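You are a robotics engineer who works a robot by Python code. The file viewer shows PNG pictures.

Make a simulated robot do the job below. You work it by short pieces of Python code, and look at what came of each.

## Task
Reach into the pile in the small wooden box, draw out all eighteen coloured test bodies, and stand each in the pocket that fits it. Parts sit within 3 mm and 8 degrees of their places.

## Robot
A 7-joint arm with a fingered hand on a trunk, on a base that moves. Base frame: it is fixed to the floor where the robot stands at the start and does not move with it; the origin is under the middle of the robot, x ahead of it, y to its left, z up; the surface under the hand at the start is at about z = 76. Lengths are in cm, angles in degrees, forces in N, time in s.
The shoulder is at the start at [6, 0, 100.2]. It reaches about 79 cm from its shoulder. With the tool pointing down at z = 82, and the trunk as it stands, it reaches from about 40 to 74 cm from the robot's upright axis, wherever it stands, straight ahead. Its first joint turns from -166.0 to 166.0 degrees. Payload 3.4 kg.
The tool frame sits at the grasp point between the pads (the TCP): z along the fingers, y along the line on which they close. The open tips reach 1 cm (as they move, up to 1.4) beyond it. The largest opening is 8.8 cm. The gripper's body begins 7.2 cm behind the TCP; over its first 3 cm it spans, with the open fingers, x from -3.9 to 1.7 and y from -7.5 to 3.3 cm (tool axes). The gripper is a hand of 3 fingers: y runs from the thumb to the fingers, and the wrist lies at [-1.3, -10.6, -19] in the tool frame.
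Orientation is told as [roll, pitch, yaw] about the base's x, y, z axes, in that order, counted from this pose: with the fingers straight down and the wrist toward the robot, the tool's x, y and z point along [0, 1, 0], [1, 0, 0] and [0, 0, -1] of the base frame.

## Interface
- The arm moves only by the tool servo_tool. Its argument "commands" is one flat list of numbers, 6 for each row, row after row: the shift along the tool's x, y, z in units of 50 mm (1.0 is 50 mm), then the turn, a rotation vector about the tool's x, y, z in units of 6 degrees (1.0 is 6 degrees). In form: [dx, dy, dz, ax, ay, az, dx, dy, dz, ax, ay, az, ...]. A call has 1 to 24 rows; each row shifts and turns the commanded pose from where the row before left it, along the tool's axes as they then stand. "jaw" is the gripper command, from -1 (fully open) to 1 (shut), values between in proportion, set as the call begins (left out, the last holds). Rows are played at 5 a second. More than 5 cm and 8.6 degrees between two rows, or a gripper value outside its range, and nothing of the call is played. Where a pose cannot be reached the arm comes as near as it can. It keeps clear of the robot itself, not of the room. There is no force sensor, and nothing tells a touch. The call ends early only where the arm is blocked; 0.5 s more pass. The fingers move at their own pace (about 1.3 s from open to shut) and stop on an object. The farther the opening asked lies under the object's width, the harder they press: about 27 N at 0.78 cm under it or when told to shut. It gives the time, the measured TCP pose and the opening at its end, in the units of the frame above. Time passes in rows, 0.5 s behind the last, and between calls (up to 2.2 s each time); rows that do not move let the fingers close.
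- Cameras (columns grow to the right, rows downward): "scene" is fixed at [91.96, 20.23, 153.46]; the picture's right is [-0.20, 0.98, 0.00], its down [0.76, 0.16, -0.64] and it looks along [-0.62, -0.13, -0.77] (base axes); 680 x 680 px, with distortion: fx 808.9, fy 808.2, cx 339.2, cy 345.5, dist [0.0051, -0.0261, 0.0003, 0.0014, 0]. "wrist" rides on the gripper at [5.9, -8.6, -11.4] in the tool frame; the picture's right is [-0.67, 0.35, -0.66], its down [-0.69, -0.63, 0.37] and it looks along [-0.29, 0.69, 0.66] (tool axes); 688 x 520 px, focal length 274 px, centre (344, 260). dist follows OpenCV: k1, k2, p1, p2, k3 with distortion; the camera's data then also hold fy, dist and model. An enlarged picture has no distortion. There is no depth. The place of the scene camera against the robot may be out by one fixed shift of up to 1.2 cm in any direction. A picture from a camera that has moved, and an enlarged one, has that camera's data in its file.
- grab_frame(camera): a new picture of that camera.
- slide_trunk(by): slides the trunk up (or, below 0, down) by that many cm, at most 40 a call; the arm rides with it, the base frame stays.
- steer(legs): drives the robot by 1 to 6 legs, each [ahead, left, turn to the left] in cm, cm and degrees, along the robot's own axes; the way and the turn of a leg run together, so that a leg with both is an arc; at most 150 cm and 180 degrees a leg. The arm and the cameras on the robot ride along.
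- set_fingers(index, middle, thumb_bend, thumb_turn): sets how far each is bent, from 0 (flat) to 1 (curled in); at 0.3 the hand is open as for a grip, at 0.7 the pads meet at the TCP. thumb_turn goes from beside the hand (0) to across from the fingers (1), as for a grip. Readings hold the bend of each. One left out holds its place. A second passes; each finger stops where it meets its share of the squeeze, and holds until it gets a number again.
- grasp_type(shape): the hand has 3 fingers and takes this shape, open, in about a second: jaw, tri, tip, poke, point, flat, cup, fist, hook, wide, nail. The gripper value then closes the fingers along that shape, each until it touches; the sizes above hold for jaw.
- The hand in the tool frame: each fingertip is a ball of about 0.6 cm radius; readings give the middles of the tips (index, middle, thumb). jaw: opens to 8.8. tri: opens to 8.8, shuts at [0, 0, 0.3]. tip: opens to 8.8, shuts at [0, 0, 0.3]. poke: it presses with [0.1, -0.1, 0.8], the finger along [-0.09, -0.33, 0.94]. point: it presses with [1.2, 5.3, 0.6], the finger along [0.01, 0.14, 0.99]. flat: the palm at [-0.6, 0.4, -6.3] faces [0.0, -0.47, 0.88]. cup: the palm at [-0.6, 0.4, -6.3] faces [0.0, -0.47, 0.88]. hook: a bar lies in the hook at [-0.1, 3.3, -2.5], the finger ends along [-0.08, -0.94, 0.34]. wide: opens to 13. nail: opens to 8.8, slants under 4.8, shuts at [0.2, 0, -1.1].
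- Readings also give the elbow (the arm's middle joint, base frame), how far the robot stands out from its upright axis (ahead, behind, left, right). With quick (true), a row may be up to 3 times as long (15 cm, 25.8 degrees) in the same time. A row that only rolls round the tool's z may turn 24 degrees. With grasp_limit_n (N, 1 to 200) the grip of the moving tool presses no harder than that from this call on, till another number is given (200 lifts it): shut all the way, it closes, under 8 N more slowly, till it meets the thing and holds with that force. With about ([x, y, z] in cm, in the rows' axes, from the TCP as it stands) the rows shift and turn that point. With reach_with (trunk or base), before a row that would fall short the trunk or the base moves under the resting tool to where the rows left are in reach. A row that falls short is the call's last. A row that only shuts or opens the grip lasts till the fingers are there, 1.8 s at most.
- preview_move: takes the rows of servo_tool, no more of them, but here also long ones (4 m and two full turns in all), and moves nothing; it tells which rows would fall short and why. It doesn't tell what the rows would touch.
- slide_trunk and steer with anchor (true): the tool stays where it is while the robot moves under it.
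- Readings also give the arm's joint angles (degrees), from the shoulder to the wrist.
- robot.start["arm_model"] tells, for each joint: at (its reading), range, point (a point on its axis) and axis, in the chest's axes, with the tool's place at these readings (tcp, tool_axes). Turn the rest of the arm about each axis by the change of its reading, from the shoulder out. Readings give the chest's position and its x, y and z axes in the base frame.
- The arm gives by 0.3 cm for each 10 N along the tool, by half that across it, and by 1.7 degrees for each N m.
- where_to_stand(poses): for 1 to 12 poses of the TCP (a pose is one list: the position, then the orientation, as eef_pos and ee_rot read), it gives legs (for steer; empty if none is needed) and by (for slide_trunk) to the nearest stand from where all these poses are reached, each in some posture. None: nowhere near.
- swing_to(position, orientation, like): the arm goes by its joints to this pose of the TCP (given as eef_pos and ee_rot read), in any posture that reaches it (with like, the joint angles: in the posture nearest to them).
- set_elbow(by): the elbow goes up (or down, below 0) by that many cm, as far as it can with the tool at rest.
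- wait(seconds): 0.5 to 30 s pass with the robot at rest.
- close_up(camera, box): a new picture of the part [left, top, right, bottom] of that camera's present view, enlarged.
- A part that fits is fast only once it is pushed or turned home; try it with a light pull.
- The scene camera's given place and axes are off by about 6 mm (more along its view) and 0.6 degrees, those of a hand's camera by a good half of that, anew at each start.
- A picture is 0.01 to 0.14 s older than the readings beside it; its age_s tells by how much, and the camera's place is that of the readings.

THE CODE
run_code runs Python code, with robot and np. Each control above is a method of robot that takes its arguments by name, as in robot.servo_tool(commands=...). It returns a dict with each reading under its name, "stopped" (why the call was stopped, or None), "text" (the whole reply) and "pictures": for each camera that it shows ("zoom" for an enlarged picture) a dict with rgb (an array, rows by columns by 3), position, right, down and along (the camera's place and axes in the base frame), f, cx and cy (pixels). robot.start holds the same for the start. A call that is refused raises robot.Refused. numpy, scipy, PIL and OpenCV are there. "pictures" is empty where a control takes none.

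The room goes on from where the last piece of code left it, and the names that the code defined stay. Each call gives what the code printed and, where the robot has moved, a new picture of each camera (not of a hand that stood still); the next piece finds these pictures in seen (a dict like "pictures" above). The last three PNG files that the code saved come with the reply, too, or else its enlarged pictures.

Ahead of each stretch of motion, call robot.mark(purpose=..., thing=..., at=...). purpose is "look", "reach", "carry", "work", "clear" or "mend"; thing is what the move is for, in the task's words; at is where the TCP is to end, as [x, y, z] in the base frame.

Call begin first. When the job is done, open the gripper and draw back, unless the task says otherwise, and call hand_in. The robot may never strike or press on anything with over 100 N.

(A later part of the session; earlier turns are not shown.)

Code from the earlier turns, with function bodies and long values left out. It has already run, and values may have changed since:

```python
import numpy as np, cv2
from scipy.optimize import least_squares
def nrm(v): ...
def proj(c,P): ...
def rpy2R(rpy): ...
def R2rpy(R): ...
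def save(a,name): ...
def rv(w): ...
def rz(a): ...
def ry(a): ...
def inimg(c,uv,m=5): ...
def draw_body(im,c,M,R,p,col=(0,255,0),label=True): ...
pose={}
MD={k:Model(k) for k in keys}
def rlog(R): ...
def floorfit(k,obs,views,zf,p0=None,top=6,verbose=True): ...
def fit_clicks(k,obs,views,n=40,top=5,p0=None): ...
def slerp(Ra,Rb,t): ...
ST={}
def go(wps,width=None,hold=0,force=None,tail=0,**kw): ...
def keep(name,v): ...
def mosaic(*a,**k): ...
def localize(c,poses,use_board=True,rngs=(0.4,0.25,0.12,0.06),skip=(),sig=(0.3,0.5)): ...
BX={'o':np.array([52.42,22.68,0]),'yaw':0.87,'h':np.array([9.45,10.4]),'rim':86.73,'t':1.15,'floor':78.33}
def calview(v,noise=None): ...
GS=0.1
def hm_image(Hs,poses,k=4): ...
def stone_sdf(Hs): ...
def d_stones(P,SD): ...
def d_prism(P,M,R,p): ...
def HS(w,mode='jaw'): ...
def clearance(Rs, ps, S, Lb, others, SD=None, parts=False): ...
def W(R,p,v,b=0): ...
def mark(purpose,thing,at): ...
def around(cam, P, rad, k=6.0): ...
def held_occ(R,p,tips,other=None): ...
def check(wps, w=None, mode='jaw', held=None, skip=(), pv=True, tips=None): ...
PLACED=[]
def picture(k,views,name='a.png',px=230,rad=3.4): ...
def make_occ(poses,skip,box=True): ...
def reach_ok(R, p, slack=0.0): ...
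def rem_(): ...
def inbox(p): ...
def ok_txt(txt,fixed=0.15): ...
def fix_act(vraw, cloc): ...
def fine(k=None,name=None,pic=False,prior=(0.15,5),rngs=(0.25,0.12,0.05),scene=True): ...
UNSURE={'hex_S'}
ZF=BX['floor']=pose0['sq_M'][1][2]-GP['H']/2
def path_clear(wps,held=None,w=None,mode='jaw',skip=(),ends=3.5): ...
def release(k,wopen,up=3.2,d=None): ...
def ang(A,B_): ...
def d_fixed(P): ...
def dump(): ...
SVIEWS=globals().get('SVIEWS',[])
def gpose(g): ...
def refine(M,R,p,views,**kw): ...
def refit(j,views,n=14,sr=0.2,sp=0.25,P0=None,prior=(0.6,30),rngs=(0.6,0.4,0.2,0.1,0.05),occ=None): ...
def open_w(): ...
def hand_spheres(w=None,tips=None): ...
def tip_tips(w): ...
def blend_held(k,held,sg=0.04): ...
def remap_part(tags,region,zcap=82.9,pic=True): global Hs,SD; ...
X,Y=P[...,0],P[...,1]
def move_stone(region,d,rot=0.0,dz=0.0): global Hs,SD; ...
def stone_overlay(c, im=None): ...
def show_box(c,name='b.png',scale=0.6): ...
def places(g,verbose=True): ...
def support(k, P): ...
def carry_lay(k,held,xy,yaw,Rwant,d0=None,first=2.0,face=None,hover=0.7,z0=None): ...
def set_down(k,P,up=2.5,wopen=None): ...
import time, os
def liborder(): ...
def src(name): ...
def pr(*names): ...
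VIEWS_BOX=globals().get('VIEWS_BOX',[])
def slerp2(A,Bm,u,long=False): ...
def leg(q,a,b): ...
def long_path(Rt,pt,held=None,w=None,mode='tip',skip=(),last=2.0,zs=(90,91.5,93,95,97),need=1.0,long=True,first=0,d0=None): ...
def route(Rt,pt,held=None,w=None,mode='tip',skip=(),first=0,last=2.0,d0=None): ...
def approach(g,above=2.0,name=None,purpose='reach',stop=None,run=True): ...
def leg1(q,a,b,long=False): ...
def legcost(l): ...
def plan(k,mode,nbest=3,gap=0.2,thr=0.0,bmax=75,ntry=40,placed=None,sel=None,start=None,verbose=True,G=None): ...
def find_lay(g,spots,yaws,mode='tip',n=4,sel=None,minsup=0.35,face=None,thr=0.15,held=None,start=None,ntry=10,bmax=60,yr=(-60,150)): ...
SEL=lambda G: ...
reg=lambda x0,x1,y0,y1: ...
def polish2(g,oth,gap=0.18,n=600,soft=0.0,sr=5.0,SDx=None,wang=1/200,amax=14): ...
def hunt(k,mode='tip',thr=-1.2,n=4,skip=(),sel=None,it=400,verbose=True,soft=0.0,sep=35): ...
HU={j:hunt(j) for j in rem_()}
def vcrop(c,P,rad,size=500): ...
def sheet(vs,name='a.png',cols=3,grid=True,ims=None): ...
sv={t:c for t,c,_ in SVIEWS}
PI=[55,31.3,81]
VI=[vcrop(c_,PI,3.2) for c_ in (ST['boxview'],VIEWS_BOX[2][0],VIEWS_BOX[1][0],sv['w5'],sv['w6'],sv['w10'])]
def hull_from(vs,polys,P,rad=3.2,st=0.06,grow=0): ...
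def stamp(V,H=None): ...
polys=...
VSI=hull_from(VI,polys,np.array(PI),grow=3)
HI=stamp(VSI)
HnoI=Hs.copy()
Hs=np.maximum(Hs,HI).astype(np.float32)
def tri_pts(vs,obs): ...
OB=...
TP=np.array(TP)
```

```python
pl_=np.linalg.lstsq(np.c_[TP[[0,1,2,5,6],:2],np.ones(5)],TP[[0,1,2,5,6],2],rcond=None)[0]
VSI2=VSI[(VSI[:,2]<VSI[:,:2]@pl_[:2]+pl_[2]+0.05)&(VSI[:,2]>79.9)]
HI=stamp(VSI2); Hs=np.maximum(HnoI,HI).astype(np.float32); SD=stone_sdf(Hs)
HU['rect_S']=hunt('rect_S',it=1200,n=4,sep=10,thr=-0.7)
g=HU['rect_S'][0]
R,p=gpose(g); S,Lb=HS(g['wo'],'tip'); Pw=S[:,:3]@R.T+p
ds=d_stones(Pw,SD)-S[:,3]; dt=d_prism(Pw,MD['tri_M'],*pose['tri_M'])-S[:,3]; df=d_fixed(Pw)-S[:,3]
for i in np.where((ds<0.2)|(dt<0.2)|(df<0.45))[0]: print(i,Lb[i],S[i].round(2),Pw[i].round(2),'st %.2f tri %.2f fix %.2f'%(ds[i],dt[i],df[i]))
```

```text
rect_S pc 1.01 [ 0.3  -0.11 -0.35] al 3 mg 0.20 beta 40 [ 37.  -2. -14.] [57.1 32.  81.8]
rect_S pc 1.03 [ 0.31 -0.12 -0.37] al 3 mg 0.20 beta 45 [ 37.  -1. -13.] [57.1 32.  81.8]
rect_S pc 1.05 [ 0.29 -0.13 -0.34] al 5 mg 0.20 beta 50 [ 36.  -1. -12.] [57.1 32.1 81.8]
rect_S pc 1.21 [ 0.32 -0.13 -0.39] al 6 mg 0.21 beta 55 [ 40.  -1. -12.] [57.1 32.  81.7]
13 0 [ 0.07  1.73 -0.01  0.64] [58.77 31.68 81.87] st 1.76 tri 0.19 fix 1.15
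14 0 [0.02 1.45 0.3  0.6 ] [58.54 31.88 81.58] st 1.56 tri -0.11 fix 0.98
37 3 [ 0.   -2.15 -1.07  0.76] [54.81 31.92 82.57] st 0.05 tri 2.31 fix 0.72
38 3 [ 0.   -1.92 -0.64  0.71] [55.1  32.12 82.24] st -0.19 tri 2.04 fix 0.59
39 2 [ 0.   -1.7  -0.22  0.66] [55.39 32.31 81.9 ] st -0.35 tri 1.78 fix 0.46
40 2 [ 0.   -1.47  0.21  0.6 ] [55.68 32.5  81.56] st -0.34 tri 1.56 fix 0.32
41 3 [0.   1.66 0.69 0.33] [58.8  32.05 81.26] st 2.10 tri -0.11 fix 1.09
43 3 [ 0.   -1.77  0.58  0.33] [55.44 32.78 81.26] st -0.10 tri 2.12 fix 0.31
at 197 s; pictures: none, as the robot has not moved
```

```python
open('/workdir/runs/start0/lib51.py','w').write('''
def tipref(w,f):
    t=tip_tips(w); return (t[0]+t[2])/2 if f=='both' else t[f]
def push_parts(Rs,w,f,path,k=None,SDr=None,n0=2,SD0=None):
    # path: ball centres; the first n0 points are the way down, the thing goes along after that
    S,Lb=HS(w,'tip'); t=tip_tips(w); own=np.zeros(len(S),bool); SDr=SD if SDr is None else SDr; SD0=SD if SD0 is None else SD0
    for j in ((0,2) if f=='both' else (f,)): own|=np.linalg.norm(S[:,:3]-t[j],axis=1)<0.75
    oth={j:pose[j] for j in rem_() if j!=k and inbox(pose[j][1])}; out=np.full((len(Rs),4),9.0); ref=tipref(w,f)
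    for i,c in enumerate(path):
        ps=c-Rs@ref; a=clearance(Rs,ps,S[own],Lb[own],oth,SDr if i>=n0-1 else SD0,parts=True); o2=dict(oth)
        if k: o2[k]=(pose[k][0],pose[k][1]+(np.r_[(c-path[n0-1])[:2],0] if i>=n0 else 0))
        b=clearance(Rs,ps,S[~own],Lb[~own],o2,SDr if i>=n0 else SD0,parts=True)
        if k and i<n0: a[:,1]=np.minimum(a[:,1],clearance(Rs,ps,S[own],Lb[own],{k:pose[k]},None,parts=True)[:,1]+0.1)
        out=np.minimum(out,np.c_[a[:,0],a[:,1:].min(1),b[:,0],b[:,1:].min(1)])
    return out   # tip to fixed, tip to loose things, rest to fixed, rest to loose things
def push_cost(c): return -np.minimum(c[:,0],0.15)*6-np.minimum(c[:,1],0.2)*4-np.minimum(c[:,2],0.35)*5-np.minimum(c[:,3],0.4)*4+np.maximum(0.1-c[:,2],0)*15
def plan_push(path,k=None,opts=((0,8.8),(0,5),(2,8.8),(2,5)),near=(),n=4,SDr=None,n0=2,yaws=range(-60,151,15),start=None):
    path=np.array(path,float); out=[]; rs=np.random.RandomState(0); start=start or (ST['q'],ST['act'])
    Rg=np.array([rpy2R([r,p,y]) for y in yaws for p in range(-45,46,15) for r in range(-45,46,15)])
    extra=lambda Rs:sum(ang(Rs,R_) for R_ in near)/150 if len(near) else 0
    for f,w in opts:
        ok=reach_ok(Rg,path[n0-1]-Rg@tipref(w,f)); Rs=Rg[ok]; C=push_cost(push_parts(Rs,w,f,path,k,SDr,n0))+extra(Rs); tried=[]
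        for i in np.argsort(C):
            if len(tried)>=2: break
            if any(ang(Rs[i],a)<35 for a in tried): continue
            tried.append(Rs[i]); R=Rs[i]; bc=C[i]
            for s_ in (7,5,3,2,1):
                Q=np.array([R@rv(rs.randn(3)*np.radians(s_)) for _ in range(40)]); c=push_cost(push_parts(Q,w,f,path,k,SDr,n0))+extra(Q)+np.where(reach_ok(Q,path[n0-1]-Q@tipref(w,f)),0,9); j=c.argmin()
                if c[j]<bc: R,bc=Q[j],c[j]
            p=path[n0-1]-R@tipref(w,f); l=leg(start[0],start[1],(R,p))
            if l[1]<0.15 and l[2]>0.5: out.append(dict(R=R,w=w,f=f,path=path,n0=n0,k=k,cost=bc+legcost(l)/2,parts=push_parts(R[None],w,f,path,k,SDr,n0)[0],q=l[0]))
    out.sort(key=lambda o:o['cost'])
    for o in out[:n]: print('cost %.2f finger %s w %.1f'%(o['cost'],o['f'],o['w']),R2rpy(o['R']).round(),o['parts'].round(2),o['q'].round())
    return out
def push_tcp(o,c,real=False):
    t=np.array(ST['r']['fingertips']); ref=tipref(o['w'],o['f']) if not real else ((t[0]+t[2])/2 if o['f']=='both' else t[o['f']]); return np.asarray(c,float)-o['R']@ref
def push_to(o,thing,up=1.5,i=None):
    c=o['path'][o['n0']-1] if i is None else o['path'][i]; tgt=push_tcp(o,c+[0,0,up]); R_,p_=ST['act']
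    if inbox(p_) and p_[2]<89:
        for dz in (0.5,1.5,3,4.5,6):
            wps=[W(slerp(R_,o['R'],0.5),np.r_[((p_+tgt)/2)[:2],max(p_[2],tgt[2])+dz],3.5,4),W(o['R'],tgt+[0,0,0.6],2.5,0.6),W(o['R'],tgt,1.2)]
            if min(path_clear(wps,None,w_,'tip',(),ends=0.6) for w_ in (o['w'],open_w()))>0.25: break
        else: wps=route(o['R'],tgt,w=o['w'],mode='tip')
    else: wps=route(o['R'],tgt,w=o['w'],mode='tip')
    assert ok_txt(check(wps,w=o['w'],mode='tip'),0.0); mark('reach',thing,push_tcp(o,c)); go(wps,width=o['w'])
def ball(o):
    t=np.array(ST['r']['fingertips']); R_,p_=ST['act']; return p_+R_@((t[0]+t[2])/2 if o['f']=='both' else t[o['f']])
def push_run(o,thing,pts,speed=0.7,purpose='work'):
    wps=[W(o['R'],push_tcp(o,c,True),speed if i<len(pts)-1 or c[2]<=pts[i-1][2]+0.5 else 1.5,0.12) for i,c in enumerate(np.array(pts,float))]
    if purpose: mark(purpose,thing,push_tcp(o,pts[-1],True))
    r=go(wps); print('ball',ball(o).round(2),r['fingertips'])
def show_ball(o,views,pts=None,name='a.png',rad=3.2):
    pts=o['path'][o['n0']-1:o['n0']] if pts is None else np.array(pts,float); vs=[vcrop(c,pts[0],rad) for c in views]; ims=[]; S,Lb=HS(o['w'],'tip')
    for v in vs:
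        im=v['rgb'].copy()
        for j in rem_():
            if np.linalg.norm(pose[j][1]-pts[0])<6: draw_body(im,v,MD[j],*pose[j])
        for c in pts:
            Pw=S[:,:3]@o['R'].T+push_tcp(o,c)
            for P_,r in zip(Pw,S[:,3]):
                if np.linalg.norm(P_-c)<1.3: u=proj(v,P_); cv2.circle(im,(int(u[0]),int(u[1])),int(r*v['f']/np.linalg.norm(P_-v['position'])),(0,255,255),1,cv2.LINE_AA)
        ims.append(im)
    sheet(vs,name,len(vs),ims=ims)
''')
exec(open('/workdir/runs/start0/lib51.py').read()); pr('open_w','path_clear','ok_txt','w2j','draw_body')
SDnoI=stone_sdf(HnoI)
for z_ in (82.2,82.0,81.8):
    print(z_,[(round(y_,2),[round(float(d_stones(np.array([[x_,y_,z_]]),SD)[0]-0.6),2) for x_ in (53.9,54.6,55.3)]) for y_ in (32.4,32.6,32.75)])
path=[(54.6,32.65,83.5),(54.6,32.65,82.0),(54.6,31.5,81.8),(54.6,29.6,81.2)]
t0=time.time(); po=plan_push(path,None,opts=(('both',0.3),),near=[g['R']],SDr=SDnoI); print(time.time()-t0)
```

```text
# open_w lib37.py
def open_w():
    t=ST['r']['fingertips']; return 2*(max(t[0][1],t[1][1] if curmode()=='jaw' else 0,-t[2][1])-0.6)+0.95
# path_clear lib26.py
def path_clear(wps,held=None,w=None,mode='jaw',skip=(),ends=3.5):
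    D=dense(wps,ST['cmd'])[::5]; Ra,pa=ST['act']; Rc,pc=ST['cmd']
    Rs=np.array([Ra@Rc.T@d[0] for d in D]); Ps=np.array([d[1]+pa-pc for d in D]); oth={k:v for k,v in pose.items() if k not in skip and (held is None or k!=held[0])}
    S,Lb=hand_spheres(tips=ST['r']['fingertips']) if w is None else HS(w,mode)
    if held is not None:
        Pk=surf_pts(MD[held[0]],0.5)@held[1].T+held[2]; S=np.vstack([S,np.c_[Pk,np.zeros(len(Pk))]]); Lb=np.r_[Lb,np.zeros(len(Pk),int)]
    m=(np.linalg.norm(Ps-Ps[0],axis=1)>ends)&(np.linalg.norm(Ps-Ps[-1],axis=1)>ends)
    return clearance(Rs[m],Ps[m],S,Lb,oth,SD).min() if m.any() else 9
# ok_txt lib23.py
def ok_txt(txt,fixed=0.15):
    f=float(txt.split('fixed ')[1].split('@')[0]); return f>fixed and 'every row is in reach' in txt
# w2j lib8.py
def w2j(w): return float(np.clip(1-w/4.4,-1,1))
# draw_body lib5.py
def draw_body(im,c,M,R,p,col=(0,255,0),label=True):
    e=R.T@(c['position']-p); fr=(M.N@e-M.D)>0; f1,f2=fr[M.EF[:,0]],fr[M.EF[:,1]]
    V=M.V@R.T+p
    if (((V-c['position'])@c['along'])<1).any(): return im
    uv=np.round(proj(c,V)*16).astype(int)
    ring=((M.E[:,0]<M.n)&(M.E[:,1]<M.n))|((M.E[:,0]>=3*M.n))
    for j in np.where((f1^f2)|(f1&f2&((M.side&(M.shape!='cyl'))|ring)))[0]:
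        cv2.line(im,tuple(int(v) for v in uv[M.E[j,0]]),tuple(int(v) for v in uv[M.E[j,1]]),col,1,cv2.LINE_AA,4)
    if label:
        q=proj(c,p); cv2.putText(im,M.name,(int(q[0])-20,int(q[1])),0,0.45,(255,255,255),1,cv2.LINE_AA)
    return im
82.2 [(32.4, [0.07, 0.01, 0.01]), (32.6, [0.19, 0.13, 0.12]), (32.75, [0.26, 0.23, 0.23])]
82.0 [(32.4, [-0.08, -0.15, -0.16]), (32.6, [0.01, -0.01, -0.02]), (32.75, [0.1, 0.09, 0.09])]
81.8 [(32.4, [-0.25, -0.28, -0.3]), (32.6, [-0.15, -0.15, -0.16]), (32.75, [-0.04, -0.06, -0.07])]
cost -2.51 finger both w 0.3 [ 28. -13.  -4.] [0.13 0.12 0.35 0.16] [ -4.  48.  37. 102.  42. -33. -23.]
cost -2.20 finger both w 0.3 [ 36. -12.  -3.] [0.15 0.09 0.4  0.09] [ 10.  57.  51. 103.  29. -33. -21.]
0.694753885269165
at 197 s; pictures: none, as the robot has not moved
```

```python
o=po[0]; o['path']=np.array([(54.6,32.65,83.5),(54.6,32.65,82.05),(54.6,31.5,81.8),(54.6,29.6,81.2)])
release('hex_L',3.9,up=3.3)
push_to(o,'stone lying on the yellow rhombic test body',up=1.6)
c=fine(); print(ball(o).round(2),ST['r']['fingertips'])
show_ball(o,[c,ST['boxview']])
```

```text
rows 3 hand: fixed 0.62@0% bodies 0.62@0% stones 9.00@0% | ik 0.03 arm 4.2 q [66, 71, 54, 71, 14, 47, -36]
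5 rows t 199.3  at [ 57.81 -13.71  83.92] [49.1, -1.9, 0.4] w 3.87 | act-cmd [ 0.05  0.22 -0.27] [ 0.16 -0.05  0.28] q [66, 72, 54, 71, 14, 47, -37] chest 100.27
path height 96 room 0.43
rows 17 hand: fixed 0.13@95% bodies 1.49@99% stones 1.36@99% | ik 0.03 arm 4.0 q [-29, 37, 7, 103, 37, -21, 1] | every row is in reach
17 rows t 204.2  at [54.34 32.24 83.67] [27.9, -13.5, -4.2] w 0.29 | act-cmd [-0.16 -0.07 -0.46] [ 0.05 -0.04  0.09] q [-22, 39, 16, 103, 39, -24, -6] chest 100.41
cam {'n': 88, 'inl': 0.76, 'rot': array([-0.09,  0.06,  0.17]), 'sh': array([-0.01, -0.01,  0.11])}
[54.35 32.37 83.56] [[0.09, 0.66, 0.33], [-0.68, -0.25, -3.88], [-0.03, -0.74, 0.21]]
at 204 s; pictures: scene, wrist, a.png
```

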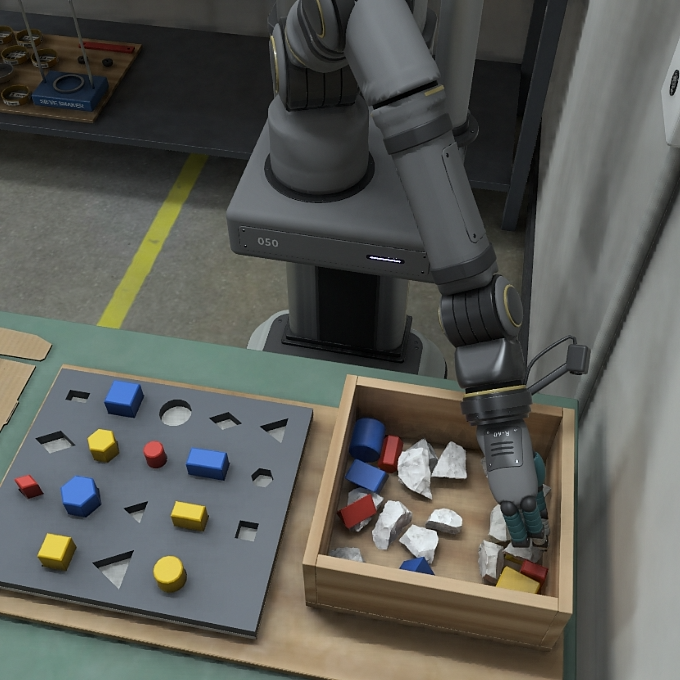

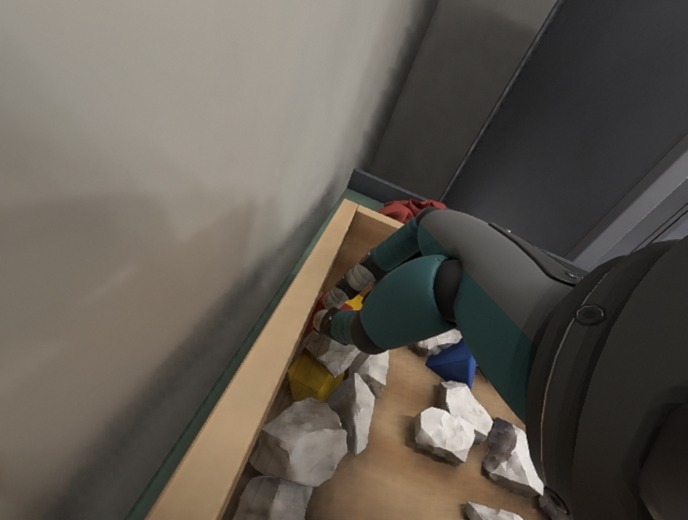

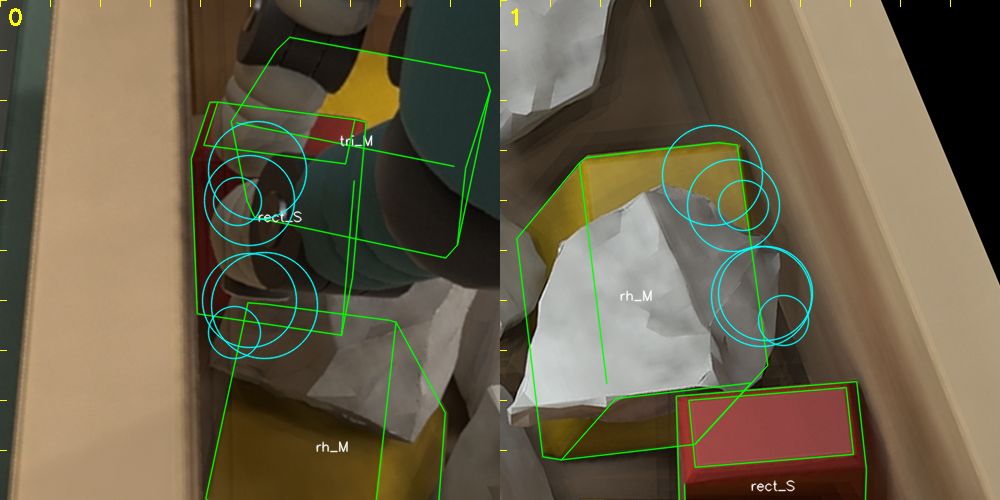

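```python
push_run(o,'stone lying on the yellow rhombic test body',[(54.55,32.62,82.05),(54.55,31.5,81.8),(54.55,29.8,81.3)],speed=0.6)
c=fine()
sheet([vcrop(c,[54.5,29,80.5],5.5,600),vcrop(calview(around('scene',np.array([55,29,80.]),6)),[54.5,29,80.5],5.5,600)],cols=2)
```

```text
8 rows t 206.5  at [54.65 29.78 81.74] [27.9, -13.5, -4.2] w 0.26 | act-cmd [-0.04  0.05 -0.13] [-0.08  0.06  0.12] q [-16, 41, 18, 106, 30, -26, 0] chest 100.39
ball [54.57 29.82 81.39] [[0.09, 0.66, 0.33], [-0.68, -0.25, -3.88], [-0.32, -0.98, 0.26]]
cam {'n': 30, 'inl': 0.87, 'rot': array([-0.05, -0.01,  0.06]), 'sh': array([ 0.01, -0.05, -0.02])}
at 207 s; pictures: scene, wrist, a.png
```

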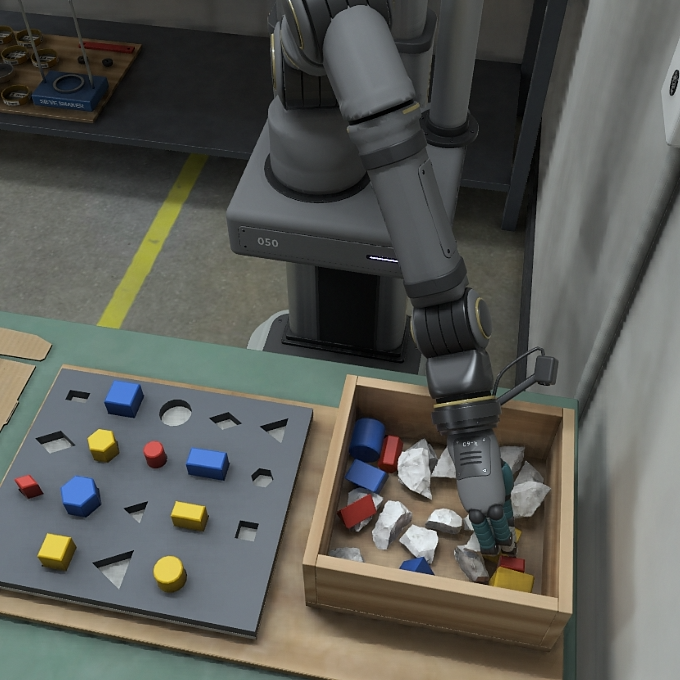

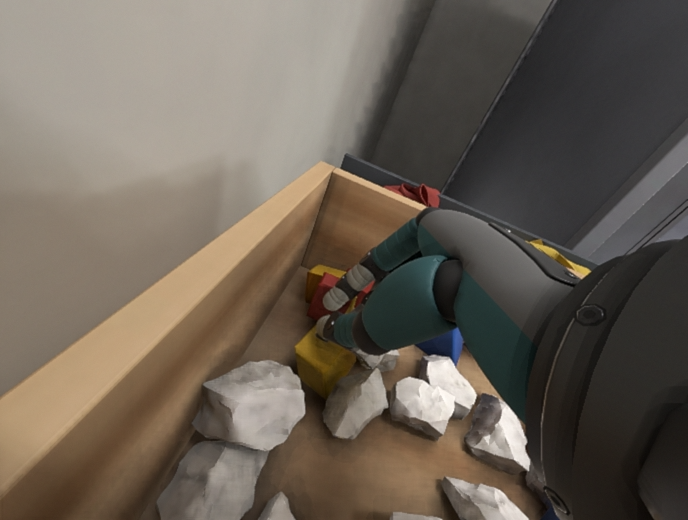

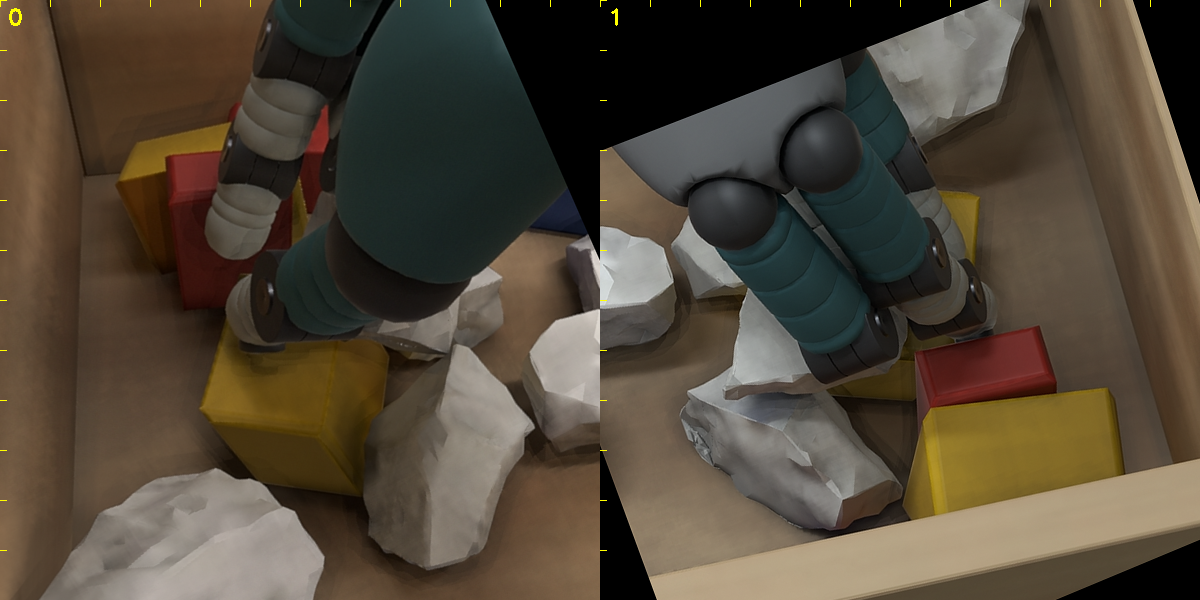

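```python
pr('refit','fit_clicks','floorfit','closeups','refine','fix_act')
```

```text
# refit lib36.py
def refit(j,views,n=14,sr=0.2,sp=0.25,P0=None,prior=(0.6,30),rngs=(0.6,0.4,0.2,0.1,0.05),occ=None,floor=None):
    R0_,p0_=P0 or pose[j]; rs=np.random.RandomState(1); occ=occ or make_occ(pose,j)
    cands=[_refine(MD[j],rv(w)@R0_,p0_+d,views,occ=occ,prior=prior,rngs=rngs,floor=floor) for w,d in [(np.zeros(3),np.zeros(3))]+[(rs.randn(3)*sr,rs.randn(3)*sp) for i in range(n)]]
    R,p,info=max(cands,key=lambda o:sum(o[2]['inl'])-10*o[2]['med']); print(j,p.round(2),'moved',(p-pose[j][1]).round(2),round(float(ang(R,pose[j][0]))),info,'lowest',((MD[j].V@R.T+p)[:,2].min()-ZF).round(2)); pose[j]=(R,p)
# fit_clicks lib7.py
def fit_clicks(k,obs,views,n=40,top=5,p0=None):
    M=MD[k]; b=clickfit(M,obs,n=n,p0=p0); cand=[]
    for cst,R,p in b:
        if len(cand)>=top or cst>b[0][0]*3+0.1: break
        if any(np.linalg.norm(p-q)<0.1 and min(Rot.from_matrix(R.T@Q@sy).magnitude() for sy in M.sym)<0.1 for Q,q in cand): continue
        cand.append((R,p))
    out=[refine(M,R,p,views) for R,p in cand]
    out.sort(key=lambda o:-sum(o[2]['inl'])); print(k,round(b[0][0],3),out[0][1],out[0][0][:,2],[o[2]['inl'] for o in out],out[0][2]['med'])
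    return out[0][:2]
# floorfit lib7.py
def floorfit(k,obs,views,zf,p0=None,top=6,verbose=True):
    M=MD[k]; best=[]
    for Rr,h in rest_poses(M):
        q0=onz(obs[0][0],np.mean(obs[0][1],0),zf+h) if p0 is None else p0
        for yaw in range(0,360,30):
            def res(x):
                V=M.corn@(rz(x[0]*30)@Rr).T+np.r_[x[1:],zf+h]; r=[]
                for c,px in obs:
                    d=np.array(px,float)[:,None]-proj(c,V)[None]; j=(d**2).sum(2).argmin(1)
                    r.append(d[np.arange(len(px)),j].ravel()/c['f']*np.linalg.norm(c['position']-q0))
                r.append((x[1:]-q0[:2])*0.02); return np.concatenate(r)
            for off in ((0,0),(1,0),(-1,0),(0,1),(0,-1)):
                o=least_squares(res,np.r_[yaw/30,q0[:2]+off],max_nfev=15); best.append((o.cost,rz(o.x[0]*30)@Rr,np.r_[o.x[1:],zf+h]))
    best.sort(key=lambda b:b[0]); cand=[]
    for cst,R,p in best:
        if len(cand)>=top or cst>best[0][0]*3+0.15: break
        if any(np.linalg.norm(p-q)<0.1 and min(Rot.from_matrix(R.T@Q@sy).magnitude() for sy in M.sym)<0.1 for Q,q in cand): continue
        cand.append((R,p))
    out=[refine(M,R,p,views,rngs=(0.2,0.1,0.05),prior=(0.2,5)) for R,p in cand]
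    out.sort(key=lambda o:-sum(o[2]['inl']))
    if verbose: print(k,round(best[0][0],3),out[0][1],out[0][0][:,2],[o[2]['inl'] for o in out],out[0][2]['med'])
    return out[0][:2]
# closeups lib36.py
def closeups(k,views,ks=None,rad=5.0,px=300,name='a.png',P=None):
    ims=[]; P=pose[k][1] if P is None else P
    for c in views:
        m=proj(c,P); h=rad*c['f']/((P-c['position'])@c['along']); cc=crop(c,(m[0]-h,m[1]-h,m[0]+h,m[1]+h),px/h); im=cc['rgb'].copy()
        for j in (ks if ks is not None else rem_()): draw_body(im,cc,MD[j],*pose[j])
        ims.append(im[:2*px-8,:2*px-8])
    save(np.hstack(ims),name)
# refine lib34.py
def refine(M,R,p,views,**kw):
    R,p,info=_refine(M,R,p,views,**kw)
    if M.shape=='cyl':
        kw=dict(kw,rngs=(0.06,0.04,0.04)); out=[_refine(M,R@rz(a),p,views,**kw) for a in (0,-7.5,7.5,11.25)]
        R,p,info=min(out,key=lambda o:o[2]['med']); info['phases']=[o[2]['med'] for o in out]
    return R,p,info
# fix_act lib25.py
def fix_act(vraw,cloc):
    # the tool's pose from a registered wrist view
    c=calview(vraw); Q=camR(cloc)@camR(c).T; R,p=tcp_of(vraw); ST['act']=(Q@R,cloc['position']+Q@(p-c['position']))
at 207 s; pictures: none, as the robot has not moved
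```

```python
VA=[c,calview(around('scene',np.array([56,29,80.]),6))]
R_,p_=ST['act']; mark('clear','stone lying on the yellow rhombic test body',p_+[0,0.3,3])
go([W(R_,p_+[0,0.3,1.2],1.0,0.5),W(R_,p_+[0,0.3,3.0],1.5)],width=0.3)
UNSURE|={'rh_M','rect_S','tri_M','sq_S'}
c=fine(); cs=calview(around('scene',np.array([56,29,80.]),6.5))
VV=[vcrop(c,[56,29,80.5],5,700),vcrop(cs,[56,29,80.5],5,700)]; sheet(VV,cols=2)
```

```text
3 rows t 207.7  at [54.68 30.08 84.62] [27.9, -13.5, -4.2] w 0.26 | act-cmd [-0.01  0.05 -0.25] [-0.05 -0.01  0.08] q [-18, 36, 17, 106, 34, -23, -3] chest 100.4
cam {'n': 17, 'inl': 0.76, 'rot': array([ 0.02, -0.  ,  0.04]), 'sh': array([ 0.01,  0.1 , -0.02])}
at 208 s; pictures: scene, wrist, a.png
```

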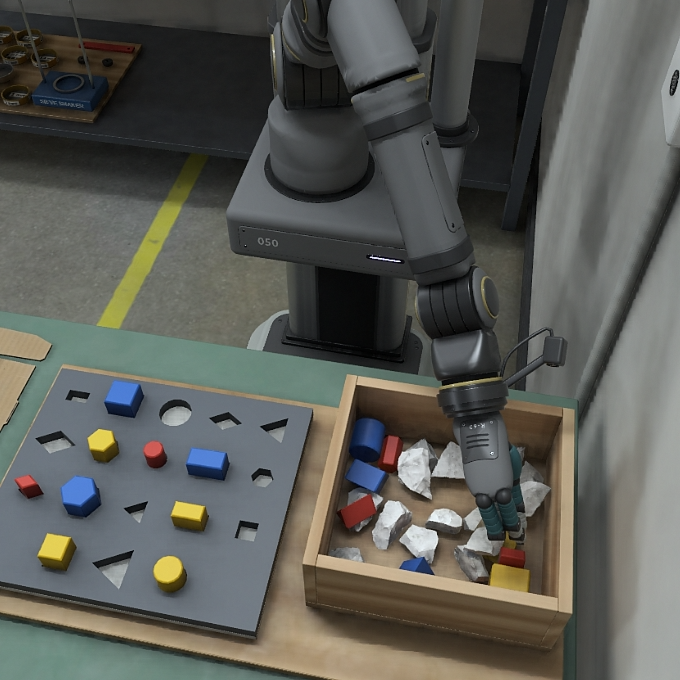

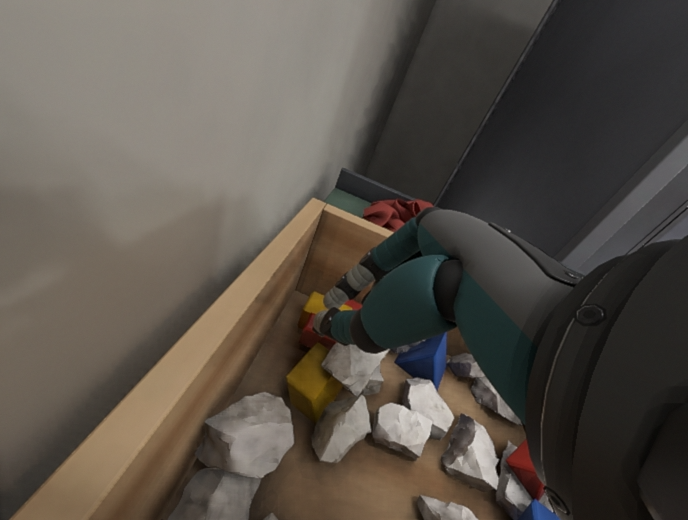

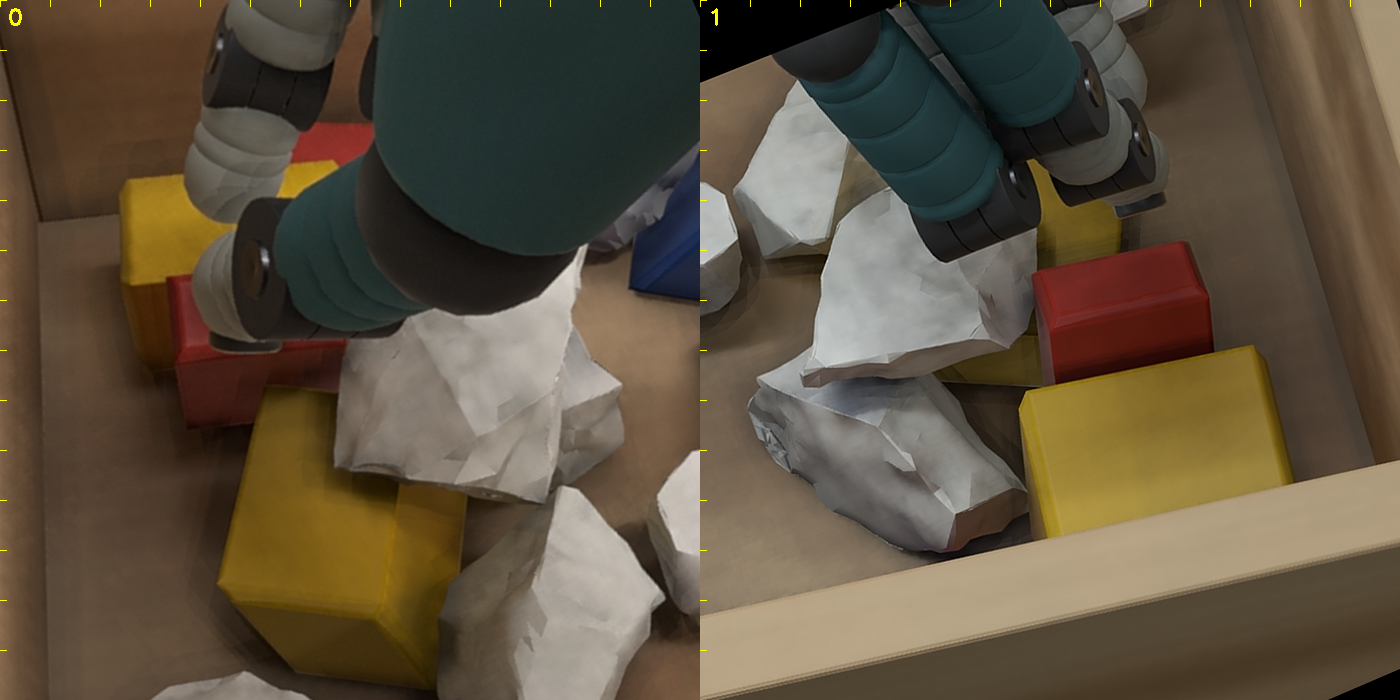

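```python
views=[c,cs]; old=dict(pose)
R_,p_=ST['act']; hocc=lambda j:held_occ(R_,p_,ST['r']['fingertips'],make_occ(pose,j))
pose['rh_M']=floorfit('rh_M',[(VV[0],[(265,387),(220,585),(382,618),(297,672),(437,688)])],views,ZF,p0=np.array([53.5,29.5,79.2]))
pose['rect_S']=fit_clicks('rect_S',[(VV[1],[(333,270),(487,240),(510,295),(355,332)]),(VV[0],[(168,277),(180,362),(186,428)])],views,p0=np.array([56.5,30,80.1]))
pose['tri_M']=fit_clicks('tri_M',[(VV[1],[(320,400),(555,345)]),(VV[0],[(121,180),(128,283),(335,160),(150,370)])],views,p0=np.array([58.7,29.8,80.0]))
for j in ('rh_M','rect_S','tri_M'): refit(j,views,n=6,sr=0.05,sp=0.1,prior=(0.3,10),rngs=(0.2,0.1,0.05),occ=hocc(j),floor=ZF)
def over(vs,ks=None,name='a.png',stones=False):
    ims=[]
    for v in vs:
        im=stone_overlay(v) if stones else v['rgb'].copy()
        for j in (ks or rem_()): draw_body(im,v,MD[j],*pose[j])
        ims.append(im)
    sheet(vs,name,len(vs),ims=ims)
over(VV)
```

```text
rh_M 0.015 [53.76 29.3  79.21] [-0.96  0.29 -0.01] [[0.53, 0.09]] 0.0052
rect_S 0.03 [56.42 30.16 80.93] [ 0.03  0.14 -0.99] [[0.23, 0.27], [0.15, 0.33], [0.19, 0.28], [0.12, 0.3], [0.09, 0.19]] 0.0095
tri_M 0.031 [57.76 30.16 80.86] [0.01 1.   0.  ] [[0.22, 0.52], [0.21, 0.38], [0.19, 0.37], [0.19, 0.35], [0.18, 0.08]] 0.0015
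rh_M [53.76 29.29 79.22] moved [-0.01 -0.    0.01] 1 {'inl': [0.54, 0.08], 'med': 0.0074} lowest -0.01
rect_S [56.44 30.21 80.26] moved [ 0.01  0.04 -0.66] 19 {'inl': [0.12, 0.32], 'med': 0.0071} lowest 0.0
tri_M [57.49 30.21 79.7 ] moved [-0.27  0.05 -1.16] 14 {'inl': [0.0, 0.72], 'med': 0.0064} lowest 0.0
at 208 s; pictures: a.png
```

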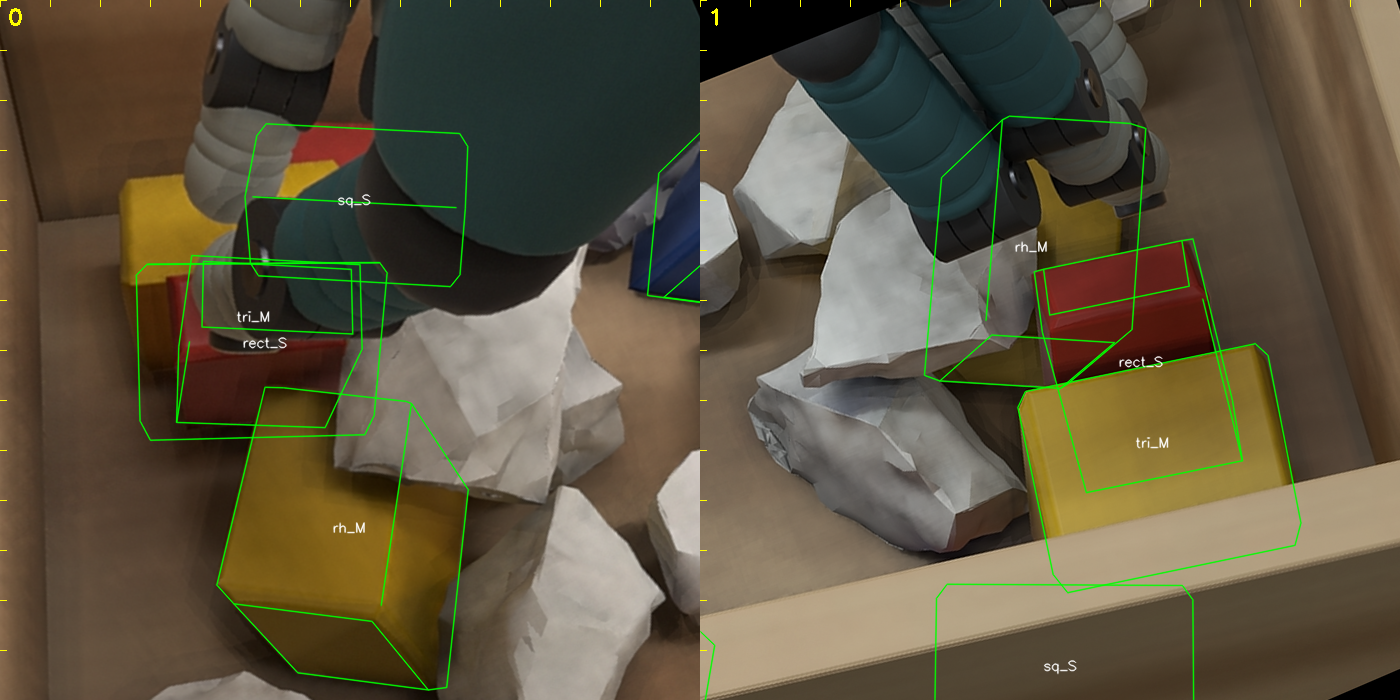

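```python
open('/workdir/runs/start0/lib52.py','w').write('''
def fine(k=None,name=None,pic=False,prior=(0.15,5),rngs=(0.25,0.12,0.05),scene=True,box=None):
    if box is None:
        c0=calview(ST['wpic']); ref=[j for j in pose if j!=k and j not in UNSURE]; ctr=np.array([pose[j][1] for j in ref]); uv=proj(c0,ctr); ok=((ctr-c0['position'])@c0['along']>4)&inimg(c0,uv,0)
        box=[0,110,560 if (ok&(uv[:,0]>400)&(uv[:,0]<540)&(uv[:,1]>360)).any() and inbox(ST['act'][1]) else 430,520]
    v=mosaic('wrist',box,3.0); v['state']=dict(ST['r']); v['cmdpose']=ST['cmd']
    if name: keep(name,v)
    ref={j:pose[j] for j in pose if j!=k and j not in UNSURE}
    c,x,info=localize(calview(v),ref,rngs=(0.2,0.1,0.05),skip=tuple(PLACED),sig=(0.1,0.15)); a0=ST['act']; fix_act(v,c); ST['wview']=c
    print('cam',{a:info.get(a) for a in('n','inl','rot','sh')})
    if k:
        R_,p_=ST['act']; views=[c]+([calview(around('scene',pose[k][1],3.0))] if scene else [])
        R,p,info=refine(MD[k],*pose[k],views,occ=held_occ(R_,p_,ST['r']['fingertips'],make_occ(pose,k)),prior=prior,rngs=rngs)
        print(k,'moved',(p-pose[k][1]).round(2),np.degrees(rlog(R@pose[k][0].T)).round(1),info); pose[k]=(R,p)
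        if pic: picture(k,views)
    return c
def guess_fit(k,obs,P0,floor=None,wr=0.01,wp=0.03):
    # clicked corners, from a pose near the true one
    M=MD[k]; R0_,p0_=P0; best=None; rs=np.random.RandomState(0)
    def res(x):
        R=rv(x[:3])@R0_; p=p0_+x[3:]; V=M.corn@R.T+p; r=[]
        for c,px in obs:
            d=np.array(px,float)[:,None]-proj(c,V)[None]; j=(d**2).sum(2).argmin(1); r.append(d[np.arange(len(px)),j].ravel()/c['f']*np.linalg.norm(c['position']-p))
        if floor is not None: r.append([((M.V@R.T+p)[:,2].min()-floor)*2])
        return np.concatenate(r+[x[:3]*wr*10,x[3:]*wp])
    for i in range(8):
        o=least_squares(res,np.r_[rs.randn(3)*0.1,rs.randn(3)*0.3]*(i>0))
        if best is None or o.cost<best.cost: best=o
    print(k,'click cost %.3f'%best.cost,(p0_+best.x[3:]).round(2),np.degrees(best.x[:3]).round()); return rv(best.x[:3])@R0_,p0_+best.x[3:]
def box_edges():
    hx,hy=BX['h']; t=BX['t']; E=[]
    for (a,b,z) in ((hx,hy,BX['rim']),(hx+t,hy+t,BX['rim']),(hx,hy,BX['floor'])):
        C=np.array([[a,b,z],[-a,b,z],[-a,-b,z],[a,-b,z]])@rz(BX['yaw']).T+BX['o']; E+=[(C[i],C[(i+1)%4]) for i in range(4)]
    return E+[(E[i][0],E[8+i][0]) for i in range(4)]
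def draw_box(im,c):
    for a,b in box_edges():
        P=a+np.linspace(0,1,60)[:,None]*(b-a); P=P[(P-c['position'])@c['along']>2]
        for u in proj(c,P) if len(P) else []:
            if np.abs(u).max()<5000: cv2.circle(im,(int(round(u[0])),int(round(u[1]))),1,(255,0,255),-1)
def over(vs,ks=None,name='a.png',stones=False):
    ims=[]
    for v in vs:
        im=stone_overlay(v) if stones else v['rgb'].copy(); draw_box(im,v)
        for j in (ks or rem_()): draw_body(im,v,MD[j],*pose[j])
        ims.append(im)
    sheet(vs,name,len(vs),ims=ims)
''')
exec(open('/workdir/runs/start0/lib52.py').read())
c=fine(box=[150,180,570,520]); views=[c,cs]; VV=[vcrop(c,[56,29,80.5],5,700),vcrop(cs,[56,29,80.5],5,700)]
pose['rect_S']=guess_fit('rect_S',[(VV[1],[(333,270),(487,240),(510,295),(355,332)]),(VV[0],[(168,277),(180,362),(186,428)])],(rz(12)@old['rect_S'][0],np.array([56.5,30.2,80.1])),floor=ZF)
pose['tri_M']=guess_fit('tri_M',[(VV[1],[(320,400),(555,345)]),(VV[0],[(121,180),(128,283),(335,160)])],(rz(15)@old['tri_M'][0],np.array([58.6,30.0,80.05])),floor=ZF)
over(VV)
```

```text
cam {'n': 124, 'inl': 0.77, 'rot': array([-0.07, -0.  ,  0.05]), 'sh': array([-0.01, -0.16, -0.11])}
rect_S click cost 0.076 [55.94 30.2  80.08] [ 1. -4.  4.]
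tri_M click cost 0.044 [58.29 30.31 80.11] [ 3. -1.  7.]
at 208 s; pictures: a.png
```

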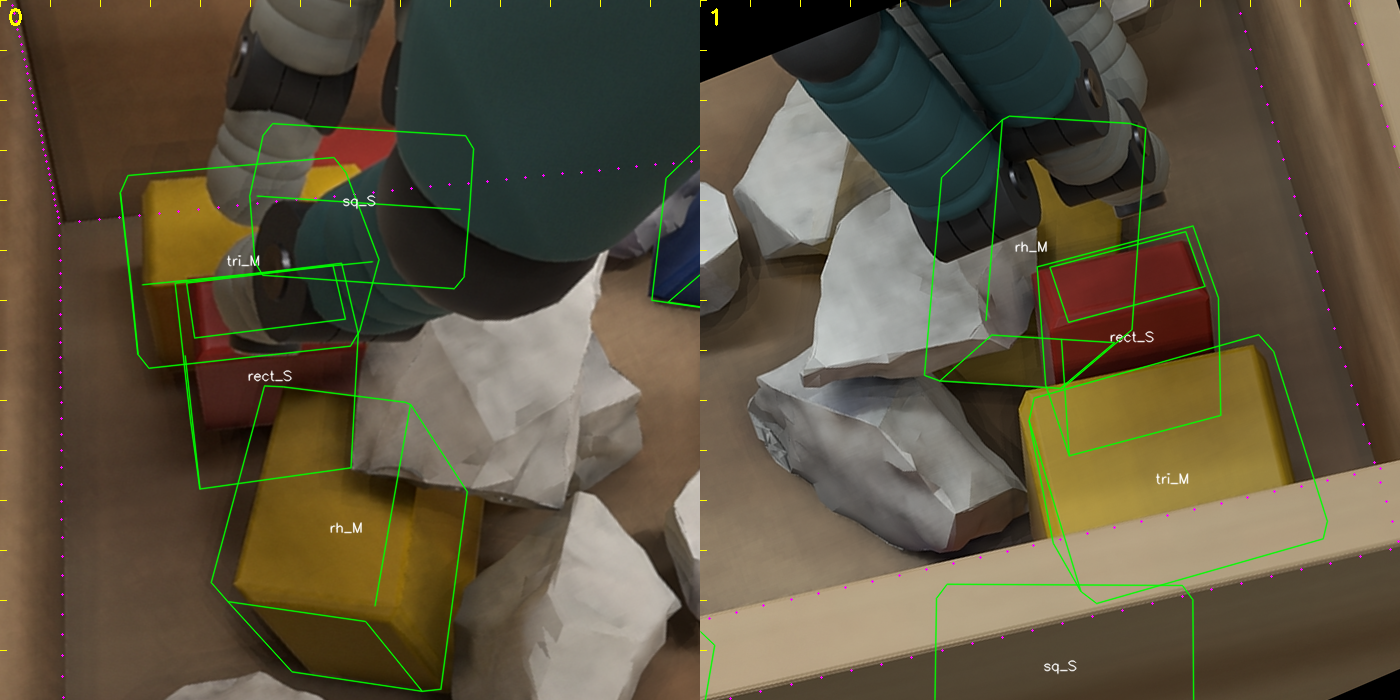

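```python
pose['rh_M']=guess_fit('rh_M',[(VV[0],[(284,388),(235,588),(395,622),(312,677),(452,692)])],pose['rh_M'],floor=ZF)
pose['rect_S']=guess_fit('rect_S',[(VV[1],[(333,270),(487,240),(510,297),(355,334)]),(VV[0],[(189,279),(200,364),(205,429)])],(ry(-12)@pose['rect_S'][0],np.array([56.5,30.2,80.1])),floor=ZF)
pose['tri_M']=guess_fit('tri_M',[(VV[1],[(320,400),(555,345)]),(VV[0],[(143,184),(148,287),(356,164)])],(ry(-10)@pose['tri_M'][0],np.array([58.6,30.0,80.05])),floor=ZF)
R_,p_=ST['act']
for it in range(2):
  for j in ('rh_M','rect_S','tri_M'): refit(j,views,n=5,sr=0.03,sp=0.05,prior=(0.15,5),rngs=(0.12,0.08,0.05),occ=hocc(j),floor=ZF)
over(VV)
for j in ('rh_M','rect_S','tri_M'): print(j,pose[j][0].round(2).tolist())
```

```text
rh_M click cost 0.013 [53.62 29.06 79.26] [ 1. -1.  0.]
rect_S click cost 0.012 [56.43 30.07 80.13] [-0. -5. -2.]
tri_M click cost 0.002 [58.25 30.08 80.04] [-2. 11. -3.]
rh_M [53.68 29.02 79.22] moved [ 0.06 -0.03 -0.04] 1 {'inl': [0.54, 0.11], 'med': 0.0047} lowest -0.0
rect_S [56.42 30.05 80.14] moved [-0.01 -0.03  0.01] 2 {'inl': [0.49, 0.27], 'med': 0.0051} lowest 0.0
tri_M [58.23 30.06 80.02] moved [-0.01 -0.03 -0.02] 2 {'inl': [0.2, 0.39], 'med': 0.004} lowest 0.0
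rh_M [53.68 29.02 79.22] moved [-0. -0. -0.] 0 {'inl': [0.54, 0.11], 'med': 0.0048} lowest -0.0
rect_S [56.42 30.05 80.13] moved [ 0.  0. -0.] 0 {'inl': [0.49, 0.28], 'med': 0.004} lowest 0.0
tri_M [58.23 30.06 80.02] moved [0. 0. 0.] 0 {'inl': [0.2, 0.4], 'med': 0.0045} lowest 0.0
rh_M [[0.15, -0.24, -0.96], [0.51, -0.81, 0.28], [-0.85, -0.53, -0.0]]
rect_S [[0.92, -0.02, -0.39], [0.02, 1.0, 0.0], [0.39, -0.01, 0.92]]
tri_M [[0.98, 0.22, -0.01], [-0.01, -0.0, -1.0], [-0.22, 0.98, 0.0]]
at 208 s; pictures: a.png
```

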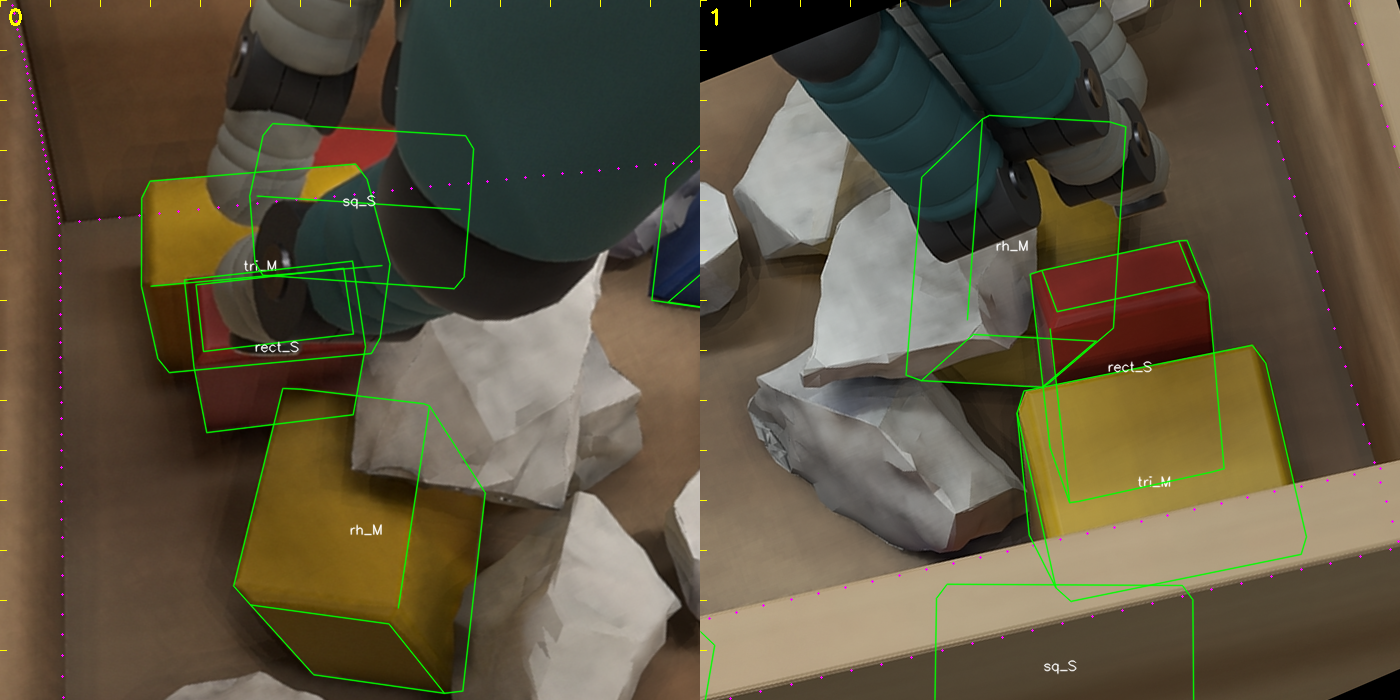

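```python
UNSURE-={'rh_M','rect_S','tri_M'}
def rigid_fit(Pm,obs,x0):
    c0=Pm.mean(0)
    def res(x): 
        Q=(Pm-c0)@rv(x[:3]).T+c0+x[3:]; return np.concatenate([(proj(v,Q[i])-u)/v['f']*np.linalg.norm(v['position']-Q[i]) for v,i,u in obs]+[x[:3]*0.05])
    o=least_squares(res,x0); print('rigid',np.degrees(o.x[:3]).round(),o.x[3:].round(2),np.abs(o.fun).max().round(2)); return lambda V:(V-c0)@rv(o.x[:3]).T+c0+o.x[3:]
fI=rigid_fit(TP,[(VV[0],3,(353,468)),(VV[0],4,(563,505)),(VV[0],2,(607,252)),(VV[0],0,(490,440)),(VV[0],5,(568,385)),(VV[1],2,(104,372)),(VV[1],1,(283,343))],np.r_[0,0,0,0,-3,0.])
VSI3=fI(VSI2); TP=fI(TP); print(TP.round(1))
cs2=calview(mosaic('scene',[318,385,572,612]))
V2=[vcrop(c,[54,26.5,79.5],5.5,700),vcrop(cs2,[54,26.5,79.5],5.5,700)]
Hs=HnoI.copy(); over(V2,stones=True)
save(hm_image(HnoI,{j:pose[j] for j in rem_()},3),'c.png')
```

```text
rigid [1. 3. 7.] [ 0.09 -3.91 -0.  ] 0.09
[[53.3 27.6 81.8]
 [56.2 28.  81.7]
 [56.3 25.4 81.8]
 [53.8 29.3 80.6]
 [53.  26.6 80.3]
 [53.9 26.5 81.7]
 [55.5 28.  81.7]]
at 208 s; pictures: a.png, c.png
```

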